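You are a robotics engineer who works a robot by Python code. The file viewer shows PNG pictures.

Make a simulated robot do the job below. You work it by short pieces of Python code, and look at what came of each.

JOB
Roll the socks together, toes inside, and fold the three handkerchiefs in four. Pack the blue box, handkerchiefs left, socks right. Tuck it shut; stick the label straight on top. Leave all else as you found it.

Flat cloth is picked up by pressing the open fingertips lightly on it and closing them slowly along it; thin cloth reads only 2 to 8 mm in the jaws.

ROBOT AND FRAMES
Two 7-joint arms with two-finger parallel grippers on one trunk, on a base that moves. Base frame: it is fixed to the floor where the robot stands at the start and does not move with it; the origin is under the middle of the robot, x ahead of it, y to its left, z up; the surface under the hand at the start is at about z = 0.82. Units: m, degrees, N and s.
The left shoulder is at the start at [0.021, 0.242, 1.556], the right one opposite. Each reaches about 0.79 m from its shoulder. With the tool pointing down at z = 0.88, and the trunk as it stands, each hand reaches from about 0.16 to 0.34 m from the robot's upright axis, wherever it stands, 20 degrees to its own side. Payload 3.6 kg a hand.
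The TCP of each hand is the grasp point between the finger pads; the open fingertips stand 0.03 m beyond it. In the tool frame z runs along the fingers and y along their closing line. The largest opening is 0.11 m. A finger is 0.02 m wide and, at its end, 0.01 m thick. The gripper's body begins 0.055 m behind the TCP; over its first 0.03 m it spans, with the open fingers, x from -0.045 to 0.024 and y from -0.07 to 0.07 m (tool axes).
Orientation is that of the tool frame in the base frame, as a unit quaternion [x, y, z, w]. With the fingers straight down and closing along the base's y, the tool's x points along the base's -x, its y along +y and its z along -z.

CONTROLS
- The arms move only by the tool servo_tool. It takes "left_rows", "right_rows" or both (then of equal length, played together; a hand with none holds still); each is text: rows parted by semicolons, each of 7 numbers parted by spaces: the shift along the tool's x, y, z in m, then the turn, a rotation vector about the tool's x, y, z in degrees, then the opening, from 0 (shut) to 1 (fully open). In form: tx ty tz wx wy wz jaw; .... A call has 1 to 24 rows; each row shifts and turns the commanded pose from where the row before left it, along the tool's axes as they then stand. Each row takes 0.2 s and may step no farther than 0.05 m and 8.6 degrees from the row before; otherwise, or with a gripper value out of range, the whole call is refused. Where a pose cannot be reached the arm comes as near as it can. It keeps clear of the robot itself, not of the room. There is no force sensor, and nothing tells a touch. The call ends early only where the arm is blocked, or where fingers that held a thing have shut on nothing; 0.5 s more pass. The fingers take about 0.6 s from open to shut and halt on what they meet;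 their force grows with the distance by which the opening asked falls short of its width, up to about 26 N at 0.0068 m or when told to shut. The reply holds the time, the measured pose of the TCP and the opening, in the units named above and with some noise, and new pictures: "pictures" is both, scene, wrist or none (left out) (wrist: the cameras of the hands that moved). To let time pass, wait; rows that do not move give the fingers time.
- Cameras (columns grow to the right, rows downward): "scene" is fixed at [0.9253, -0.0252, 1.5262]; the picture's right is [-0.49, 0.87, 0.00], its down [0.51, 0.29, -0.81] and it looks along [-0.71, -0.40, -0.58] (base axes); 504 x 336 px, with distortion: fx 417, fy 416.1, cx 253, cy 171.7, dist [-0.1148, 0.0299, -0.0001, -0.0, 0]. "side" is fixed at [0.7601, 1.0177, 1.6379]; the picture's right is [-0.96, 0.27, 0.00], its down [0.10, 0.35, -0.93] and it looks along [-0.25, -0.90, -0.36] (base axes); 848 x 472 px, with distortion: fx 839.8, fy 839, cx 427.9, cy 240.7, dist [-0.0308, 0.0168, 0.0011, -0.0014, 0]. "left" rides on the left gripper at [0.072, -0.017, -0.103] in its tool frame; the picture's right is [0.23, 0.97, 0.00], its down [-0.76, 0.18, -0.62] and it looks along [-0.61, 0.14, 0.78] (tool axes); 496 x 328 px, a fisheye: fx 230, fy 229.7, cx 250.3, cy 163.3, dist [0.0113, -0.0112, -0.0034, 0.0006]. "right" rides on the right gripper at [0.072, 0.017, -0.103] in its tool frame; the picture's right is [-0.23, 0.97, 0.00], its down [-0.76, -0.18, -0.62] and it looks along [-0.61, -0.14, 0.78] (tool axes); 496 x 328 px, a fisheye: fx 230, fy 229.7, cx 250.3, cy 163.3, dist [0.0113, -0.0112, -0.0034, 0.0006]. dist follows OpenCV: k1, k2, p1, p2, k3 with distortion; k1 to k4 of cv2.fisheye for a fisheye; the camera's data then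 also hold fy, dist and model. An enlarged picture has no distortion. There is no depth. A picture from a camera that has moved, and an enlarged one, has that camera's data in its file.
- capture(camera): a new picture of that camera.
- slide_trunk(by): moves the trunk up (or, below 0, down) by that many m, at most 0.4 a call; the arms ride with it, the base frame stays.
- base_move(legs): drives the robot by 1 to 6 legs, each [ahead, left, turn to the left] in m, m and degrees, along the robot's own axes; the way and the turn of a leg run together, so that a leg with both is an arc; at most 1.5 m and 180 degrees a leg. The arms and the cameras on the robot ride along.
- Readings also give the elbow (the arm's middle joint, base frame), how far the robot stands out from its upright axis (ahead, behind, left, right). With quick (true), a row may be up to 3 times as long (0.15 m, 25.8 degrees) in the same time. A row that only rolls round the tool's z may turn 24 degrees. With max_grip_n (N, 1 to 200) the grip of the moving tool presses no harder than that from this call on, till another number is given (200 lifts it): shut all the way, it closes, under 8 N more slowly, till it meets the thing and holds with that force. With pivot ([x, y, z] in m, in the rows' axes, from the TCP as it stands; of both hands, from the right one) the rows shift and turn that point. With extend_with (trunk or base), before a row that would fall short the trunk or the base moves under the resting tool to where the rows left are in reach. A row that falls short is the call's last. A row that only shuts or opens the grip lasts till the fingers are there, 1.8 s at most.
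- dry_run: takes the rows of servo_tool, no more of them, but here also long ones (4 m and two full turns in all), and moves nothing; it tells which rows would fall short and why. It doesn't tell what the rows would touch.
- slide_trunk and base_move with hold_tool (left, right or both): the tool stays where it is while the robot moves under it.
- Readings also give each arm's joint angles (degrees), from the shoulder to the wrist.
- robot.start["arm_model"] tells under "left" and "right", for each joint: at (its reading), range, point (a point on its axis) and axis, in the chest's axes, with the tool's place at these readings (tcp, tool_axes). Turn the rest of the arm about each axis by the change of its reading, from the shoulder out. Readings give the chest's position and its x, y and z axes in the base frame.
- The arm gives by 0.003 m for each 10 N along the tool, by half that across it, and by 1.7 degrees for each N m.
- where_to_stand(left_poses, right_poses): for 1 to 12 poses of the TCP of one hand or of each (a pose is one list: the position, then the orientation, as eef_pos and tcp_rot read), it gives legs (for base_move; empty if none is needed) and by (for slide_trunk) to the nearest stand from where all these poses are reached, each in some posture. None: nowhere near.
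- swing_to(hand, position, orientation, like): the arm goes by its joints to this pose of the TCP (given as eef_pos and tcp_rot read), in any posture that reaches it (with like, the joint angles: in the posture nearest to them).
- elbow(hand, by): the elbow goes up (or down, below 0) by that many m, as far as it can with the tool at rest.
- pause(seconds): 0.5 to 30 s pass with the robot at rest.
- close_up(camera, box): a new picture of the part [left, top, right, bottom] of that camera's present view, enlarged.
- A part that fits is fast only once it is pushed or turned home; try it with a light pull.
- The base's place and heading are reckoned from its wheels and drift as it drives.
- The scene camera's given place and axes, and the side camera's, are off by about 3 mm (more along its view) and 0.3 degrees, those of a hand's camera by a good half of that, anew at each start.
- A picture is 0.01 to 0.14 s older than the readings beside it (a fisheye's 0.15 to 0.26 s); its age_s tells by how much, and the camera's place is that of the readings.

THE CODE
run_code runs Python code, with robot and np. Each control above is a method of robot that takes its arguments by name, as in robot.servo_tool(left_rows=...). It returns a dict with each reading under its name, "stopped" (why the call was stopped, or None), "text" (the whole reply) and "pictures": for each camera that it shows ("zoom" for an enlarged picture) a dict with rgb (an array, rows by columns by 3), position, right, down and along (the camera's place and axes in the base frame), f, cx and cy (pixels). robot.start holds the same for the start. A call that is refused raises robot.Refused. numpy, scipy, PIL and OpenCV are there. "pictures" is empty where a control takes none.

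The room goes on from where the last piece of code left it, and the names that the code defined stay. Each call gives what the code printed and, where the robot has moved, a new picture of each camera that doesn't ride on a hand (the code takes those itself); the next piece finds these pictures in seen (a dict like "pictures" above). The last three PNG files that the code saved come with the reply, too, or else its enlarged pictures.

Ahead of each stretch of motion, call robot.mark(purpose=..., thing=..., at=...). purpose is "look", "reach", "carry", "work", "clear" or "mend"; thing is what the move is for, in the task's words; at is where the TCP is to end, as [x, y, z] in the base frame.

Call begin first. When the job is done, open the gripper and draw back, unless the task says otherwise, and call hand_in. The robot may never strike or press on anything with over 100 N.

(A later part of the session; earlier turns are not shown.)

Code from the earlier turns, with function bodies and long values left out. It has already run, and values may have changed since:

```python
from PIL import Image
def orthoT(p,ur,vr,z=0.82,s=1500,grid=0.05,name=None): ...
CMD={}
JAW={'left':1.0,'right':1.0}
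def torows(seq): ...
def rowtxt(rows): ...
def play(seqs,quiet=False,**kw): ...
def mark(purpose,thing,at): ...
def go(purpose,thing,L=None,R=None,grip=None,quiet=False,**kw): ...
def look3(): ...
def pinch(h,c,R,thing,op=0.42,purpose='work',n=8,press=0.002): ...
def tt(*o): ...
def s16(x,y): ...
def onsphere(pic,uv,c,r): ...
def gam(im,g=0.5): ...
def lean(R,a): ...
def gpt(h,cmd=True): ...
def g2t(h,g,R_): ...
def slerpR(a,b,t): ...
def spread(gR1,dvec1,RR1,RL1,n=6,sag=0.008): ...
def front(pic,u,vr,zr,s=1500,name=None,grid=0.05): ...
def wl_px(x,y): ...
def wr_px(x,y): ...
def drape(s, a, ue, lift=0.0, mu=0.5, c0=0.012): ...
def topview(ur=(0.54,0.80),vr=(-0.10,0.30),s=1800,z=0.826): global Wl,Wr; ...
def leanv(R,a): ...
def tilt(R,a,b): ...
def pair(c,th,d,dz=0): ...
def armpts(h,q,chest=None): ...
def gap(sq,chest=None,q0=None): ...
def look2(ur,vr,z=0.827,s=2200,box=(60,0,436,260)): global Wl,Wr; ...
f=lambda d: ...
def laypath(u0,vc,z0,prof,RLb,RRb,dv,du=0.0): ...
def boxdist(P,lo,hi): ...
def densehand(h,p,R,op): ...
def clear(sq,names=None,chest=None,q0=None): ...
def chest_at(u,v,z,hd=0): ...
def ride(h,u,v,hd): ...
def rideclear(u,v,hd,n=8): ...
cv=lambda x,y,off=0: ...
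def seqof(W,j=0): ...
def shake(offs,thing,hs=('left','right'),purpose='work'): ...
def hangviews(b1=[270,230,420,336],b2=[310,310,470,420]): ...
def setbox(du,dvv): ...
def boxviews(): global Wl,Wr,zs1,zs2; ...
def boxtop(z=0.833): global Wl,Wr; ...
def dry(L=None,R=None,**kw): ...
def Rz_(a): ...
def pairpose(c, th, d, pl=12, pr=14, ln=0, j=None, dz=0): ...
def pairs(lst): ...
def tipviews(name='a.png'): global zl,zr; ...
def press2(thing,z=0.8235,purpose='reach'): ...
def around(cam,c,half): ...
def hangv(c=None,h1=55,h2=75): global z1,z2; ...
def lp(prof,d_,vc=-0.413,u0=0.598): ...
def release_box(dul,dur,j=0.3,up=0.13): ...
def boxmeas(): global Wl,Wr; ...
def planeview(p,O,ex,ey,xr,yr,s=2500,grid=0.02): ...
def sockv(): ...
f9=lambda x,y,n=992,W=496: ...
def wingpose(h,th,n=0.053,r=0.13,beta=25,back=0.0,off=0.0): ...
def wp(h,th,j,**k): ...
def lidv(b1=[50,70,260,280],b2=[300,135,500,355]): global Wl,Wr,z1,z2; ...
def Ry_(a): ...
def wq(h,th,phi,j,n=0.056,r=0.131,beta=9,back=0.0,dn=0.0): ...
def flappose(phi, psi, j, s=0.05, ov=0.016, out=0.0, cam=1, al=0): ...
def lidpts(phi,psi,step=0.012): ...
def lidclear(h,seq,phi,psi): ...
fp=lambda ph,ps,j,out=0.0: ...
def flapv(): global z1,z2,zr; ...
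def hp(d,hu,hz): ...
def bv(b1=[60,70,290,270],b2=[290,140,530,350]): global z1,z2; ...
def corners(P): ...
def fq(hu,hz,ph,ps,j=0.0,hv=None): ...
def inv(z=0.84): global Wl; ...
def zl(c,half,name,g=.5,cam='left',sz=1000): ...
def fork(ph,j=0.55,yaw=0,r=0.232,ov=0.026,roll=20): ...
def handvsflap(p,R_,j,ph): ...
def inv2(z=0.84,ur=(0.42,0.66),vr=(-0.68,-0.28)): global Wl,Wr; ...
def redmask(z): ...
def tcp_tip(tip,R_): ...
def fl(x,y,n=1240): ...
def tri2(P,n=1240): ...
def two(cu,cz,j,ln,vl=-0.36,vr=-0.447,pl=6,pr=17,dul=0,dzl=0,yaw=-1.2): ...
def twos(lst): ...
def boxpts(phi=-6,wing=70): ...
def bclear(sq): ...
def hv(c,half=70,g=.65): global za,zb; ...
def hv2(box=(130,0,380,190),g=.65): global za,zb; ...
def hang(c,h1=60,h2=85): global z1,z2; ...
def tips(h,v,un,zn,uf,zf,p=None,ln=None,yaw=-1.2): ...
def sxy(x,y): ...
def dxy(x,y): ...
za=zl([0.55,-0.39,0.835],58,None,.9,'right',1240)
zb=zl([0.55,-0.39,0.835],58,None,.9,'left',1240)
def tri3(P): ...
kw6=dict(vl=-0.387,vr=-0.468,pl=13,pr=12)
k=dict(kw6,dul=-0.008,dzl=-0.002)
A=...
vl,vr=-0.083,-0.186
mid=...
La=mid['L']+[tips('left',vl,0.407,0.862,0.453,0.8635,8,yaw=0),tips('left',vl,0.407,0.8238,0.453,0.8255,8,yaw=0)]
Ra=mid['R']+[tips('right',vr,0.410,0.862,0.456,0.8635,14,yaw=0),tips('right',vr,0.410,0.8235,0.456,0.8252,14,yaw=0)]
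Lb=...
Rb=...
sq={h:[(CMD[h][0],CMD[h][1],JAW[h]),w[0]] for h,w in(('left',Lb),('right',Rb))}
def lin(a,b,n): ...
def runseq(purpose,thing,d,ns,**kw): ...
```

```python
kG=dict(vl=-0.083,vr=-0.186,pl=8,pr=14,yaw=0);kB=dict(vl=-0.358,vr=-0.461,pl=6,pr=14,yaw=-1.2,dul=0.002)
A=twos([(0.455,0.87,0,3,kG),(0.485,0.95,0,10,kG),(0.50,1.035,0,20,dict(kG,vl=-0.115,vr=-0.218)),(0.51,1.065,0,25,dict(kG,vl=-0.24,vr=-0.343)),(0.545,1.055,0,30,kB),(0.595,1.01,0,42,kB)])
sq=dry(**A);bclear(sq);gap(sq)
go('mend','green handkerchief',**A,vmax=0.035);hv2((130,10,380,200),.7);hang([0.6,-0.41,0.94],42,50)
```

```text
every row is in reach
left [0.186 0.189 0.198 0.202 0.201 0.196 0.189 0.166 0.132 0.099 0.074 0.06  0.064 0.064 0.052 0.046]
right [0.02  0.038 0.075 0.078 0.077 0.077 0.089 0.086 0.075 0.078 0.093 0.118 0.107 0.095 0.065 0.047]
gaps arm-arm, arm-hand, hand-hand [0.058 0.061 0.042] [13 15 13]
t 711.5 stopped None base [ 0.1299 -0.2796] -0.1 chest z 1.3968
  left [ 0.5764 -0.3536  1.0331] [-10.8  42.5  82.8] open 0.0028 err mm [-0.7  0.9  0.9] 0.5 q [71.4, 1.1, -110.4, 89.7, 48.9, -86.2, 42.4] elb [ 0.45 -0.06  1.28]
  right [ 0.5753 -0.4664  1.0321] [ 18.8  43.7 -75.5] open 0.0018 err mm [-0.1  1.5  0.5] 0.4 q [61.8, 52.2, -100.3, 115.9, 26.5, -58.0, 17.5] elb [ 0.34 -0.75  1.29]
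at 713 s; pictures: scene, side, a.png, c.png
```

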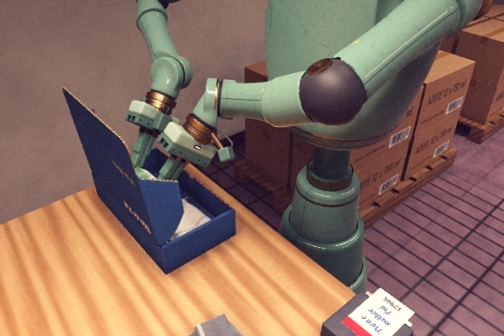

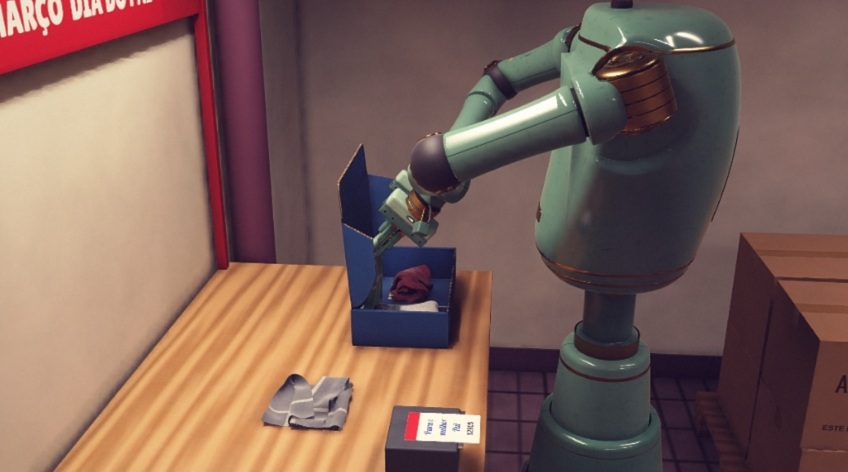

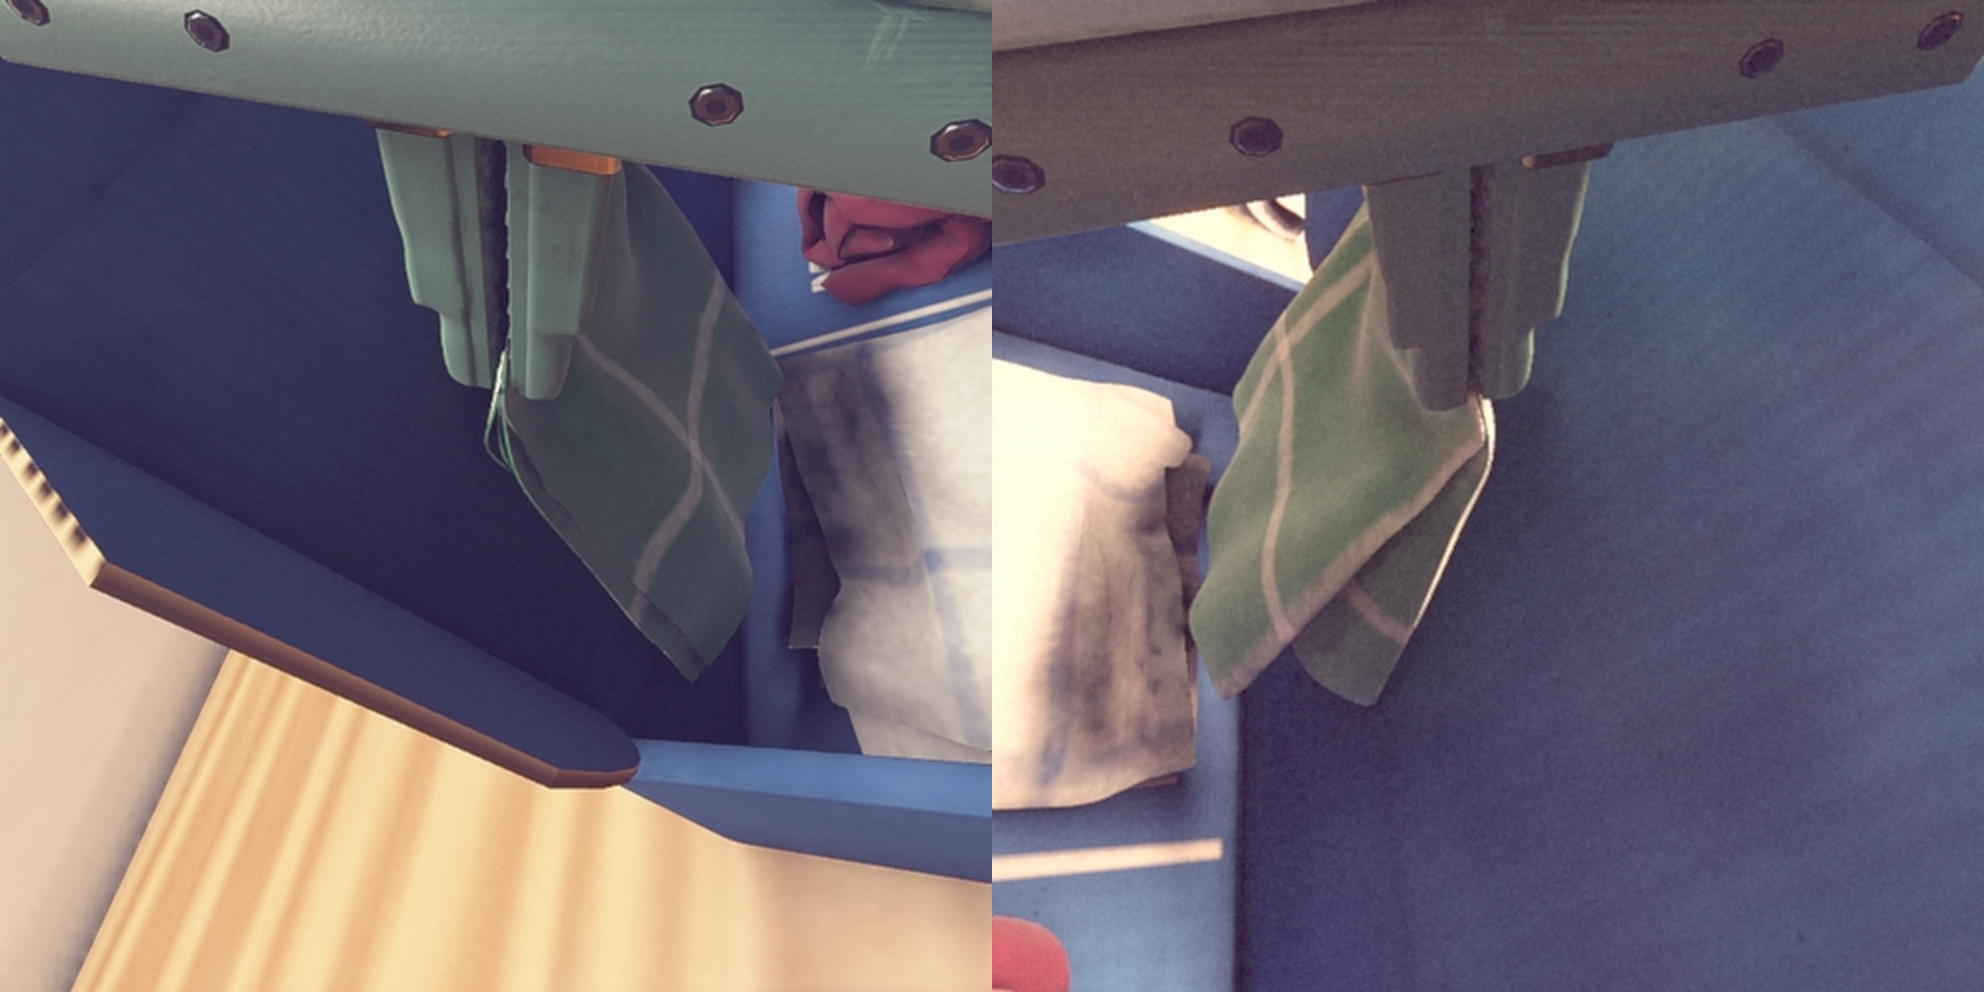

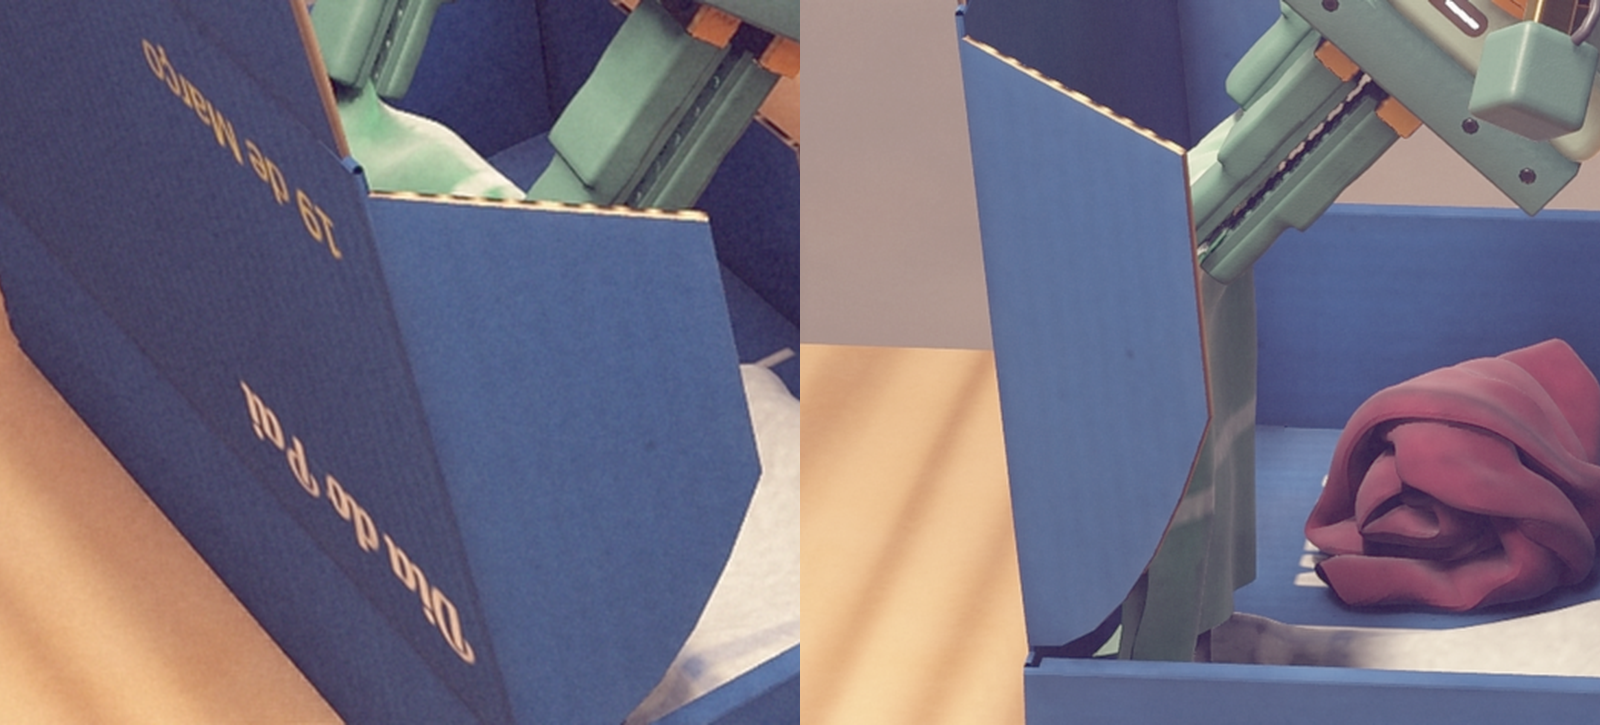

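```python
u0=0.603
prof=[(-0.002,0.976,45),(0.006,0.955,44),(0.03,0.939,39),(0.058,0.921,31),(0.082,0.90,24),(0.102,0.877,18)]
A=twos([(u0-o,z,0,a,kB) for o,z,a in prof])
sq=dry(**A,vmax=0.02);bclear(sq);gap(sq)
go('mend','green handkerchief',**A,vmax=0.02);hv2((110,10,400,220),.7)
Image.fromarray(np.hstack([gam(orthoT(W,(0.43,0.65),(-0.52,-0.29),z=0.838,s=3000,grid=0.02),.8) for W in(zb,za)])).save('b.png');hang([0.55,-0.40,0.87],30,36)
```

```text
every row is in reach
left [0.046 0.042 0.035 0.029 0.032 0.036 0.039 0.036 0.032 0.031 0.028]
right [0.047 0.041 0.035 0.035 0.044 0.06  0.053 0.05  0.048 0.036 0.028]
gaps arm-arm, arm-hand, hand-hand [0.058 0.061 0.042] [ 0 10  2]
t 715.4 stopped None base [ 0.1298 -0.2796] -0.1 chest z 1.3973
  left [ 0.4941 -0.3534  0.9055] [-20.8  19.2  71.3] open 0.0028 err mm [0.2 1.2 0.1] 0.4 q [60.0, -2.4, -114.0, 76.3, 59.3, -69.8, 29.7] elb [ 0.42 -0.08  1.23]
  right [ 0.4921 -0.4666  0.9057] [ 37.7  22.5 -53.5] open 0.0018 err mm [0.2 1.4 1. ] 0.2 q [57.4, 45.8, -110.2, 103.5, 41.1, -46.4, 9.9] elb [ 0.35 -0.73  1.26]
at 716 s; pictures: scene, side, a.png, b.png, c.png
```

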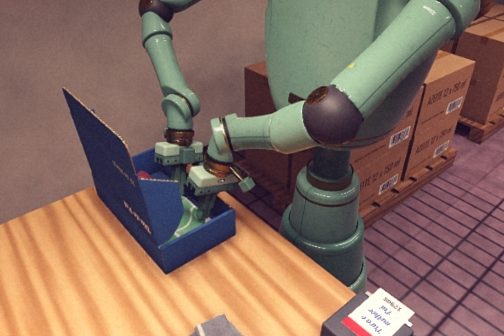

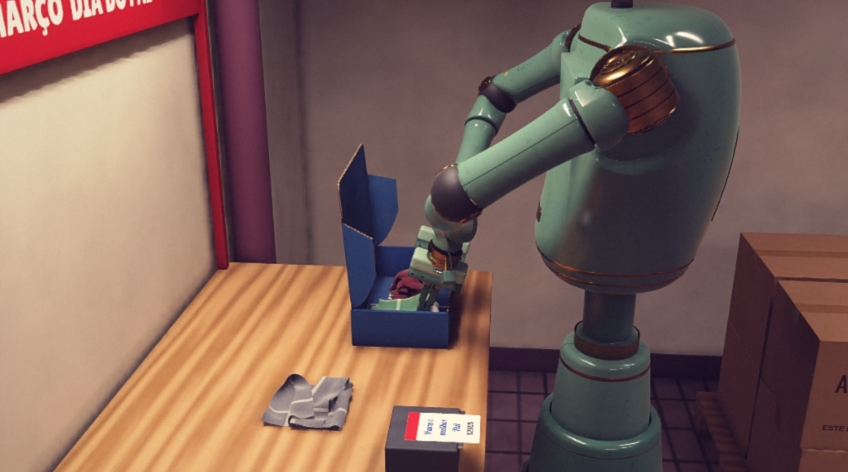

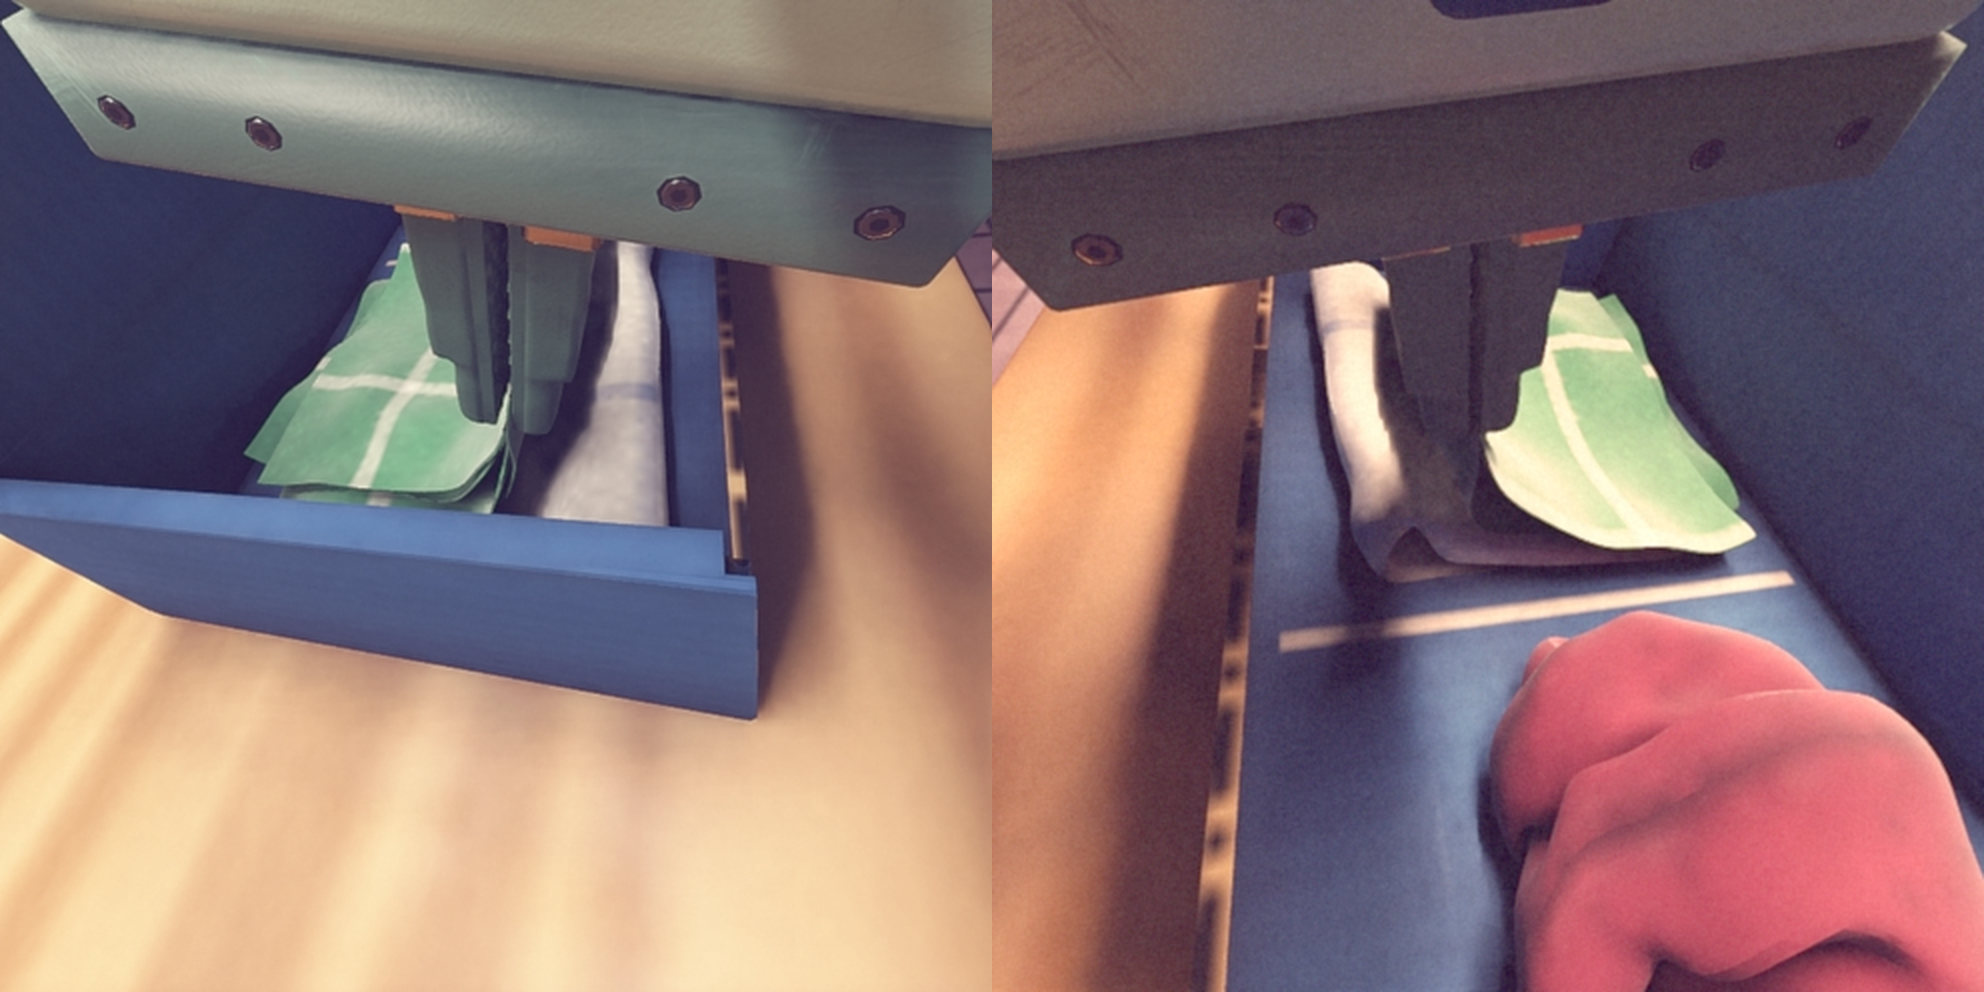

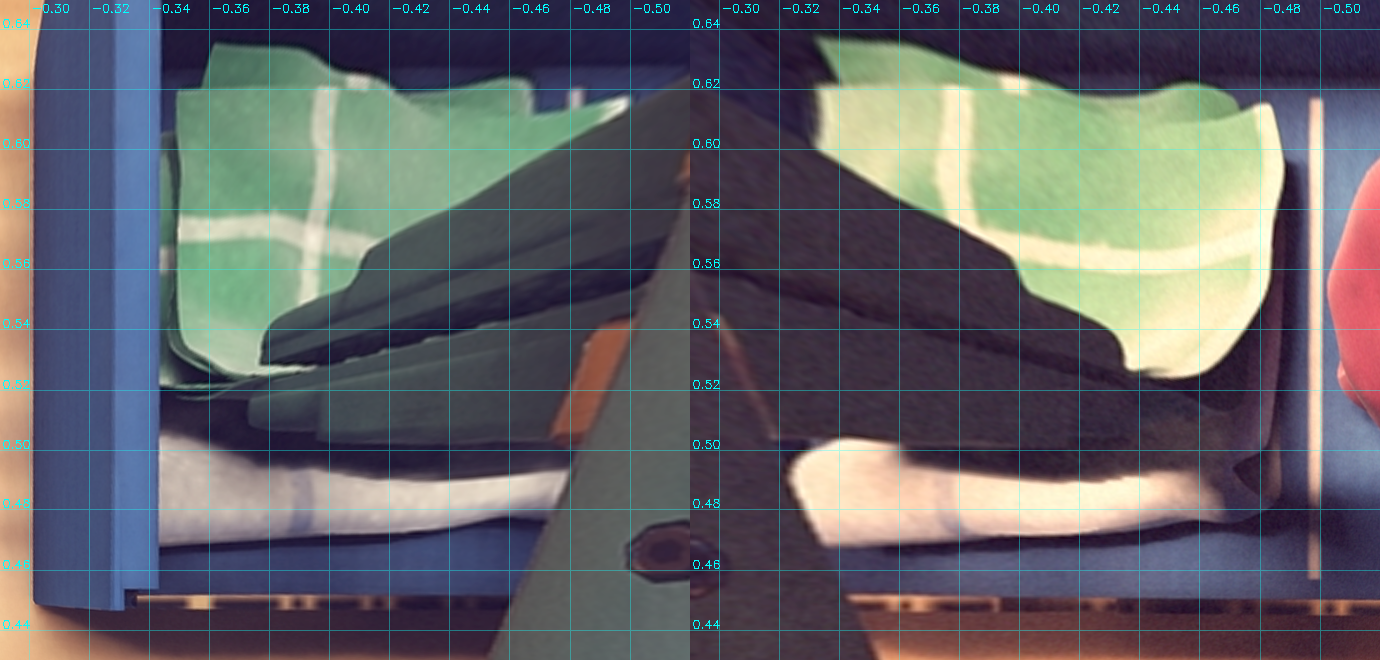

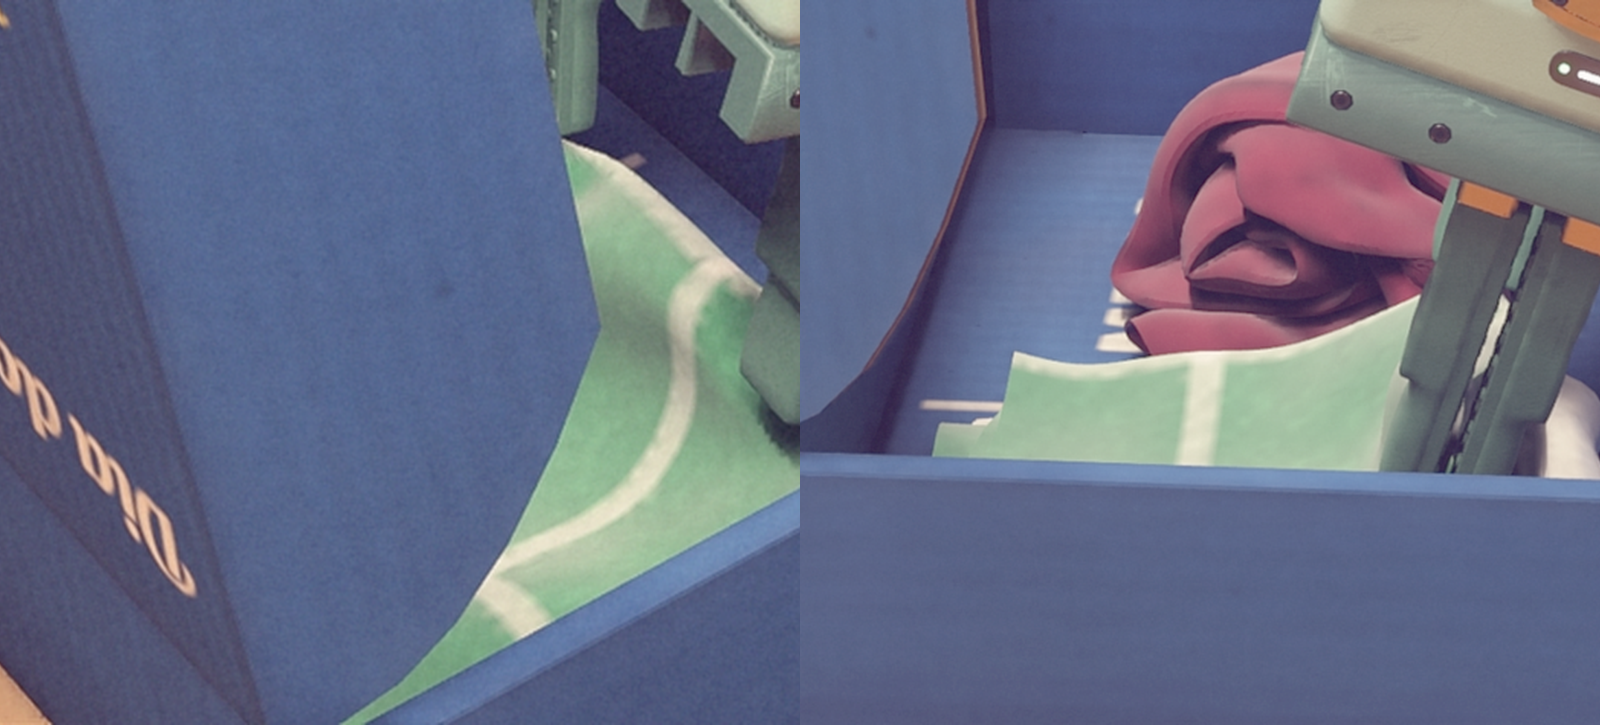

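```python
inv2(z=0.838)
z=around('side',(0.54,-0.45,0.87),85);Image.fromarray(gam(z['rgb'],.7)).resize((1295,725),Image.LANCZOS).save('a.png')
```

```text
at 716 s; pictures: c.png, b.png, a.png
```

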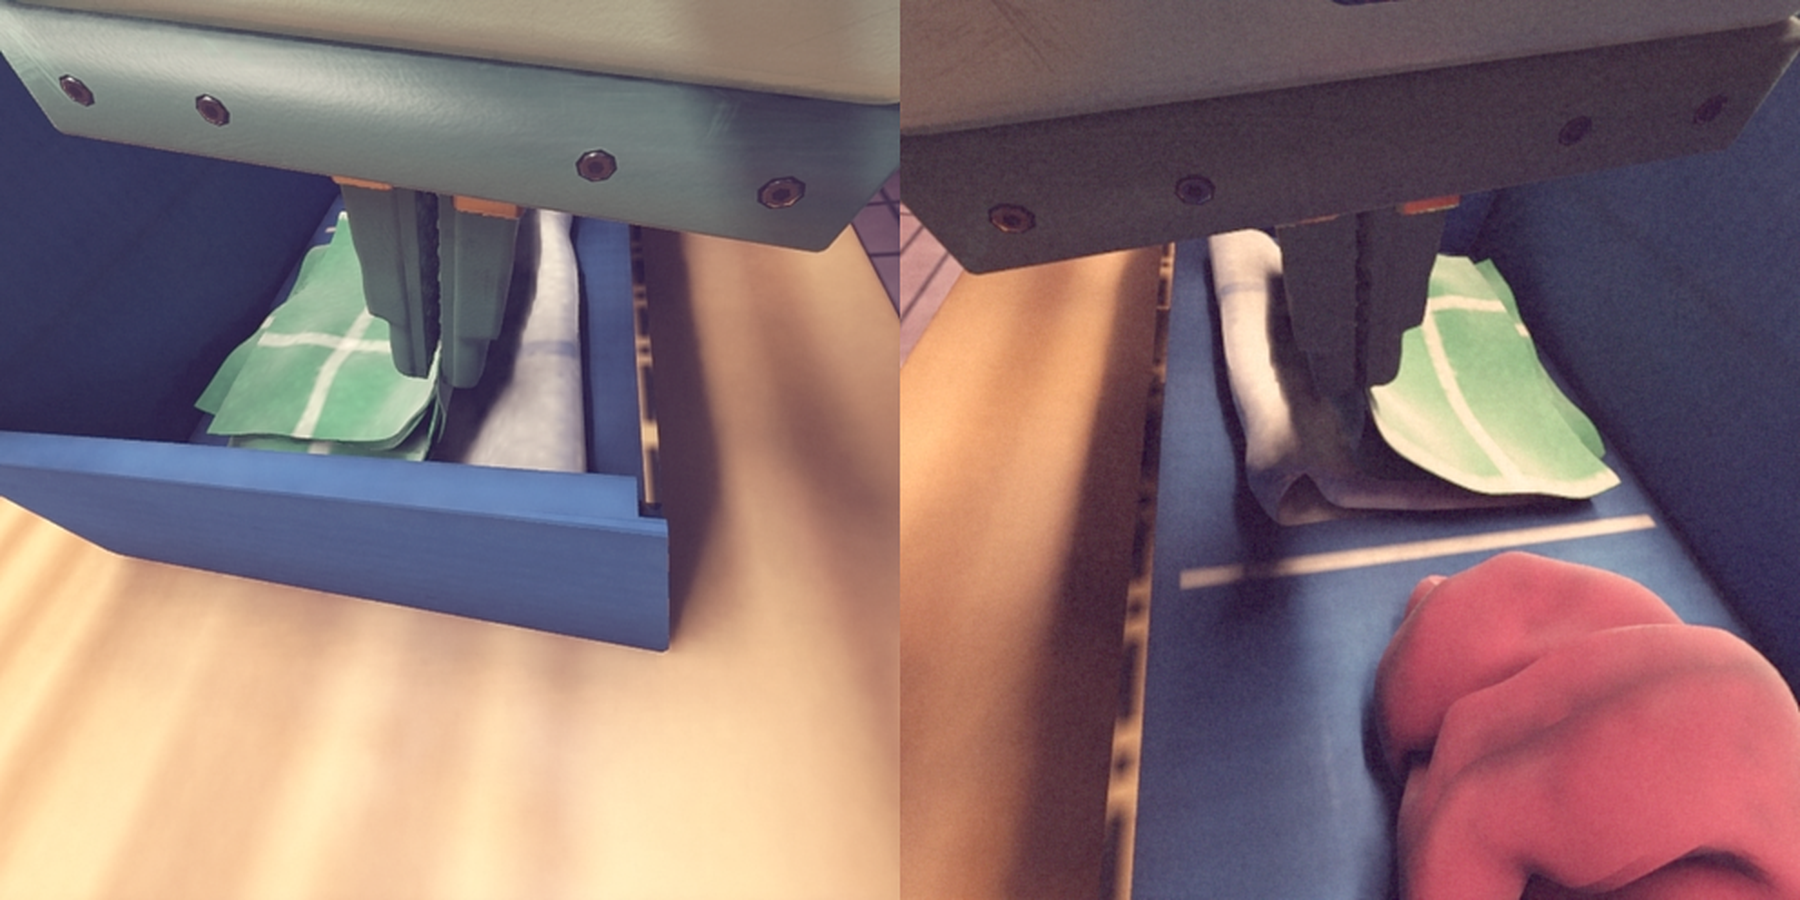

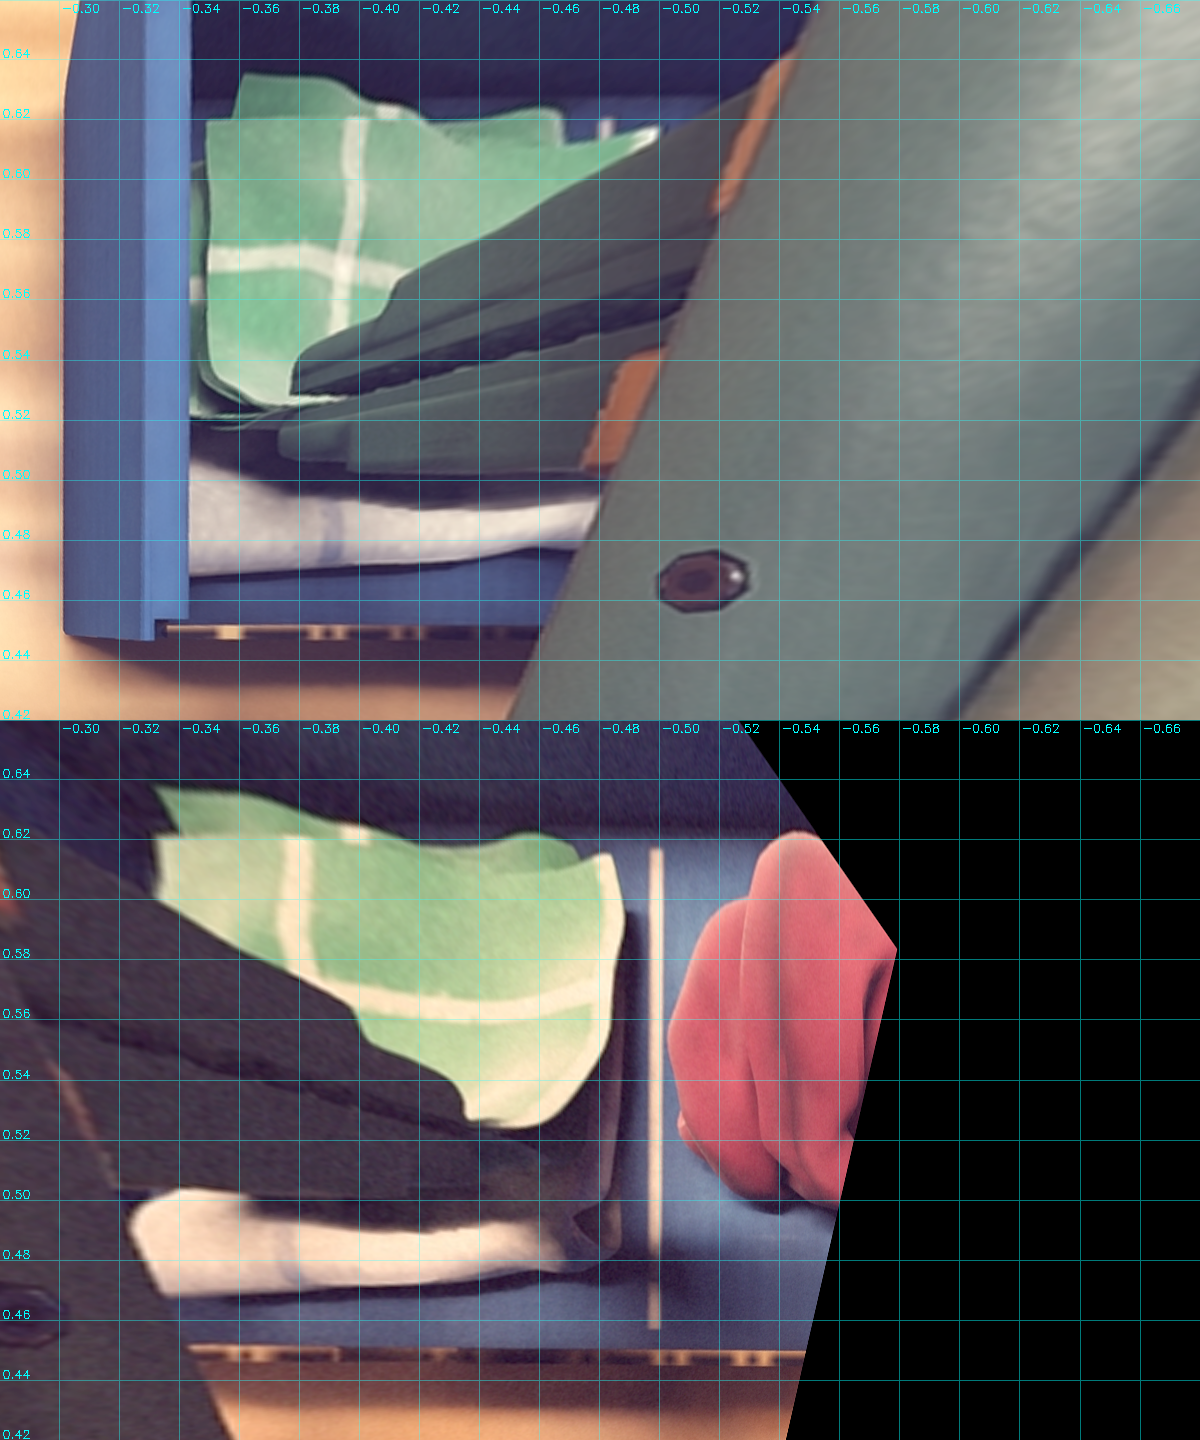

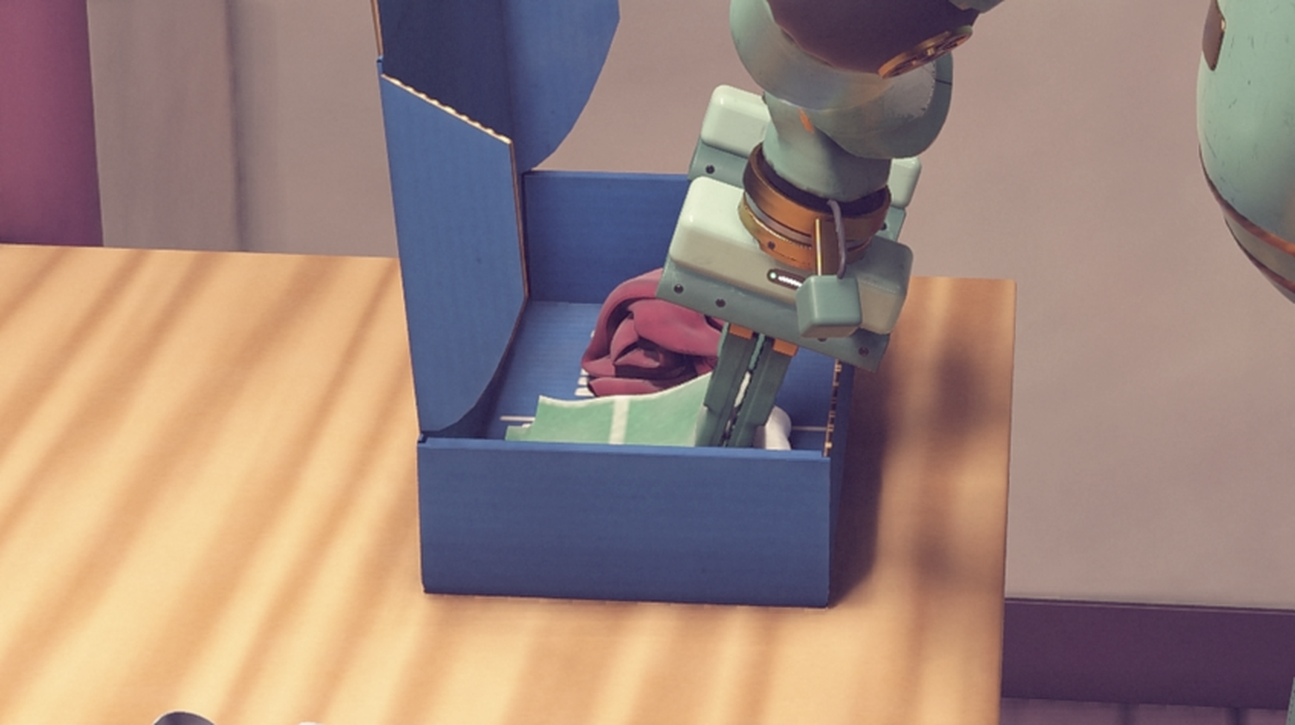

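```python
for u_,z_,l_ in [(0.487,0.866,14),(0.485,0.864,10),(0.488,0.868,16)]:
    w=twos([(u_,z_,0,l_,kB),(u_,z_+0.002,0.3,l_,kB),(u_+0.002,0.93,0.3,l_,kB)])
    print(u_,z_,l_);bclear({'left':w['L'],'right':w['R']})
```

```text
0.487 0.866 14
left [0.015 0.003 0.03 ]
right [0.015 0.002 0.028]
0.485 0.864 10
left [0.015 0.002 0.03 ]
right [0.016 0.001 0.029]
0.488 0.868 16
left [0.015 0.003 0.029]
right [0.015 0.002 0.028]
at 716 s; pictures: none, as the robot has not moved
```

```python
go('carry','green handkerchief into the box',**twos([(0.493,0.871,0,16,kB),(0.486,0.866,0,14,kB)]),vmax=0.012)
go('clear','green handkerchief',**twos([(0.491,0.868,0.3,14,kB)]),n=3)
go('clear','green handkerchief',**twos([(0.489,0.90,0.3,14,kB),(0.485,0.95,0.3,12,kB),(0.485,0.975,0.36,8,kB)]),vmax=0.025)
inv2(z=0.840)
z=around('side',(0.54,-0.45,0.87),85);Image.fromarray(gam(z['rgb'],.7)).resize((1295,725),Image.LANCZOS).save('a.png')
```

```text
t 716.6 stopped None base [ 0.1298 -0.2796] -0.1 chest z 1.3972
  left [ 0.4804 -0.3534  0.8956] [-25.1  15.3  66.7] open 0.0028 err mm [-0.4  1.3  0.7] 0.2 q [58.8, -2.6, -113.6, 74.9, 63.0, -68.6, 26.5] elb [ 0.42 -0.08  1.22]
  right [ 0.479  -0.4665  0.8954] [ 44.8  19.6 -45.9] open 0.0018 err mm [0.2 1.6 1.2] 0.2 q [58.0, 44.9, -112.0, 102.2, 46.1, -45.1, 7.3] elb [ 0.35 -0.72  1.26]
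t 717.8 stopped None base [ 0.1298 -0.2796] -0.1 chest z 1.3972
  left [ 0.4861 -0.3537  0.8965] [-25.1  15.2  66.9] open 0.0328 err mm [ 0.2  1.  -0.4] 0.1 q [59.0, -2.7, -113.3, 74.0, 63.7, -68.2, 25.3] elb [ 0.42 -0.08  1.22]
  right [ 0.4838 -0.467   0.8971] [ 45.2  19.6 -45.5] open 0.033 err mm [-0.   1.1  0.9] 0.2 q [58.7, 44.7, -112.2, 101.7, 47.3, -44.8, 6.4] elb [ 0.36 -0.72  1.26]
t 719.5 stopped None base [ 0.1298 -0.2796] -0.1 chest z 1.3969
  left [ 0.4826 -0.3527  1.0043] [-39.7  10.1  51.9] open 0.0398 err mm [-0.3  2.1 -0.2] 0.3 q [71.7, 1.9, -107.2, 90.7, 83.1, -80.3, 29.2] elb [ 0.45 -0.06  1.28]
  right [ 0.4808 -0.4668  1.004 ] [ 59.9  15.9 -30. ] open 0.0395 err mm [-0.   1.3  0.2] 0.2 q [75.3, 51.4, -113.7, 117.7, 71.4, -57.0, 3.4] elb [ 0.36 -0.75  1.33]
at 719 s; pictures: scene, side, c.png, b.png, a.png
```

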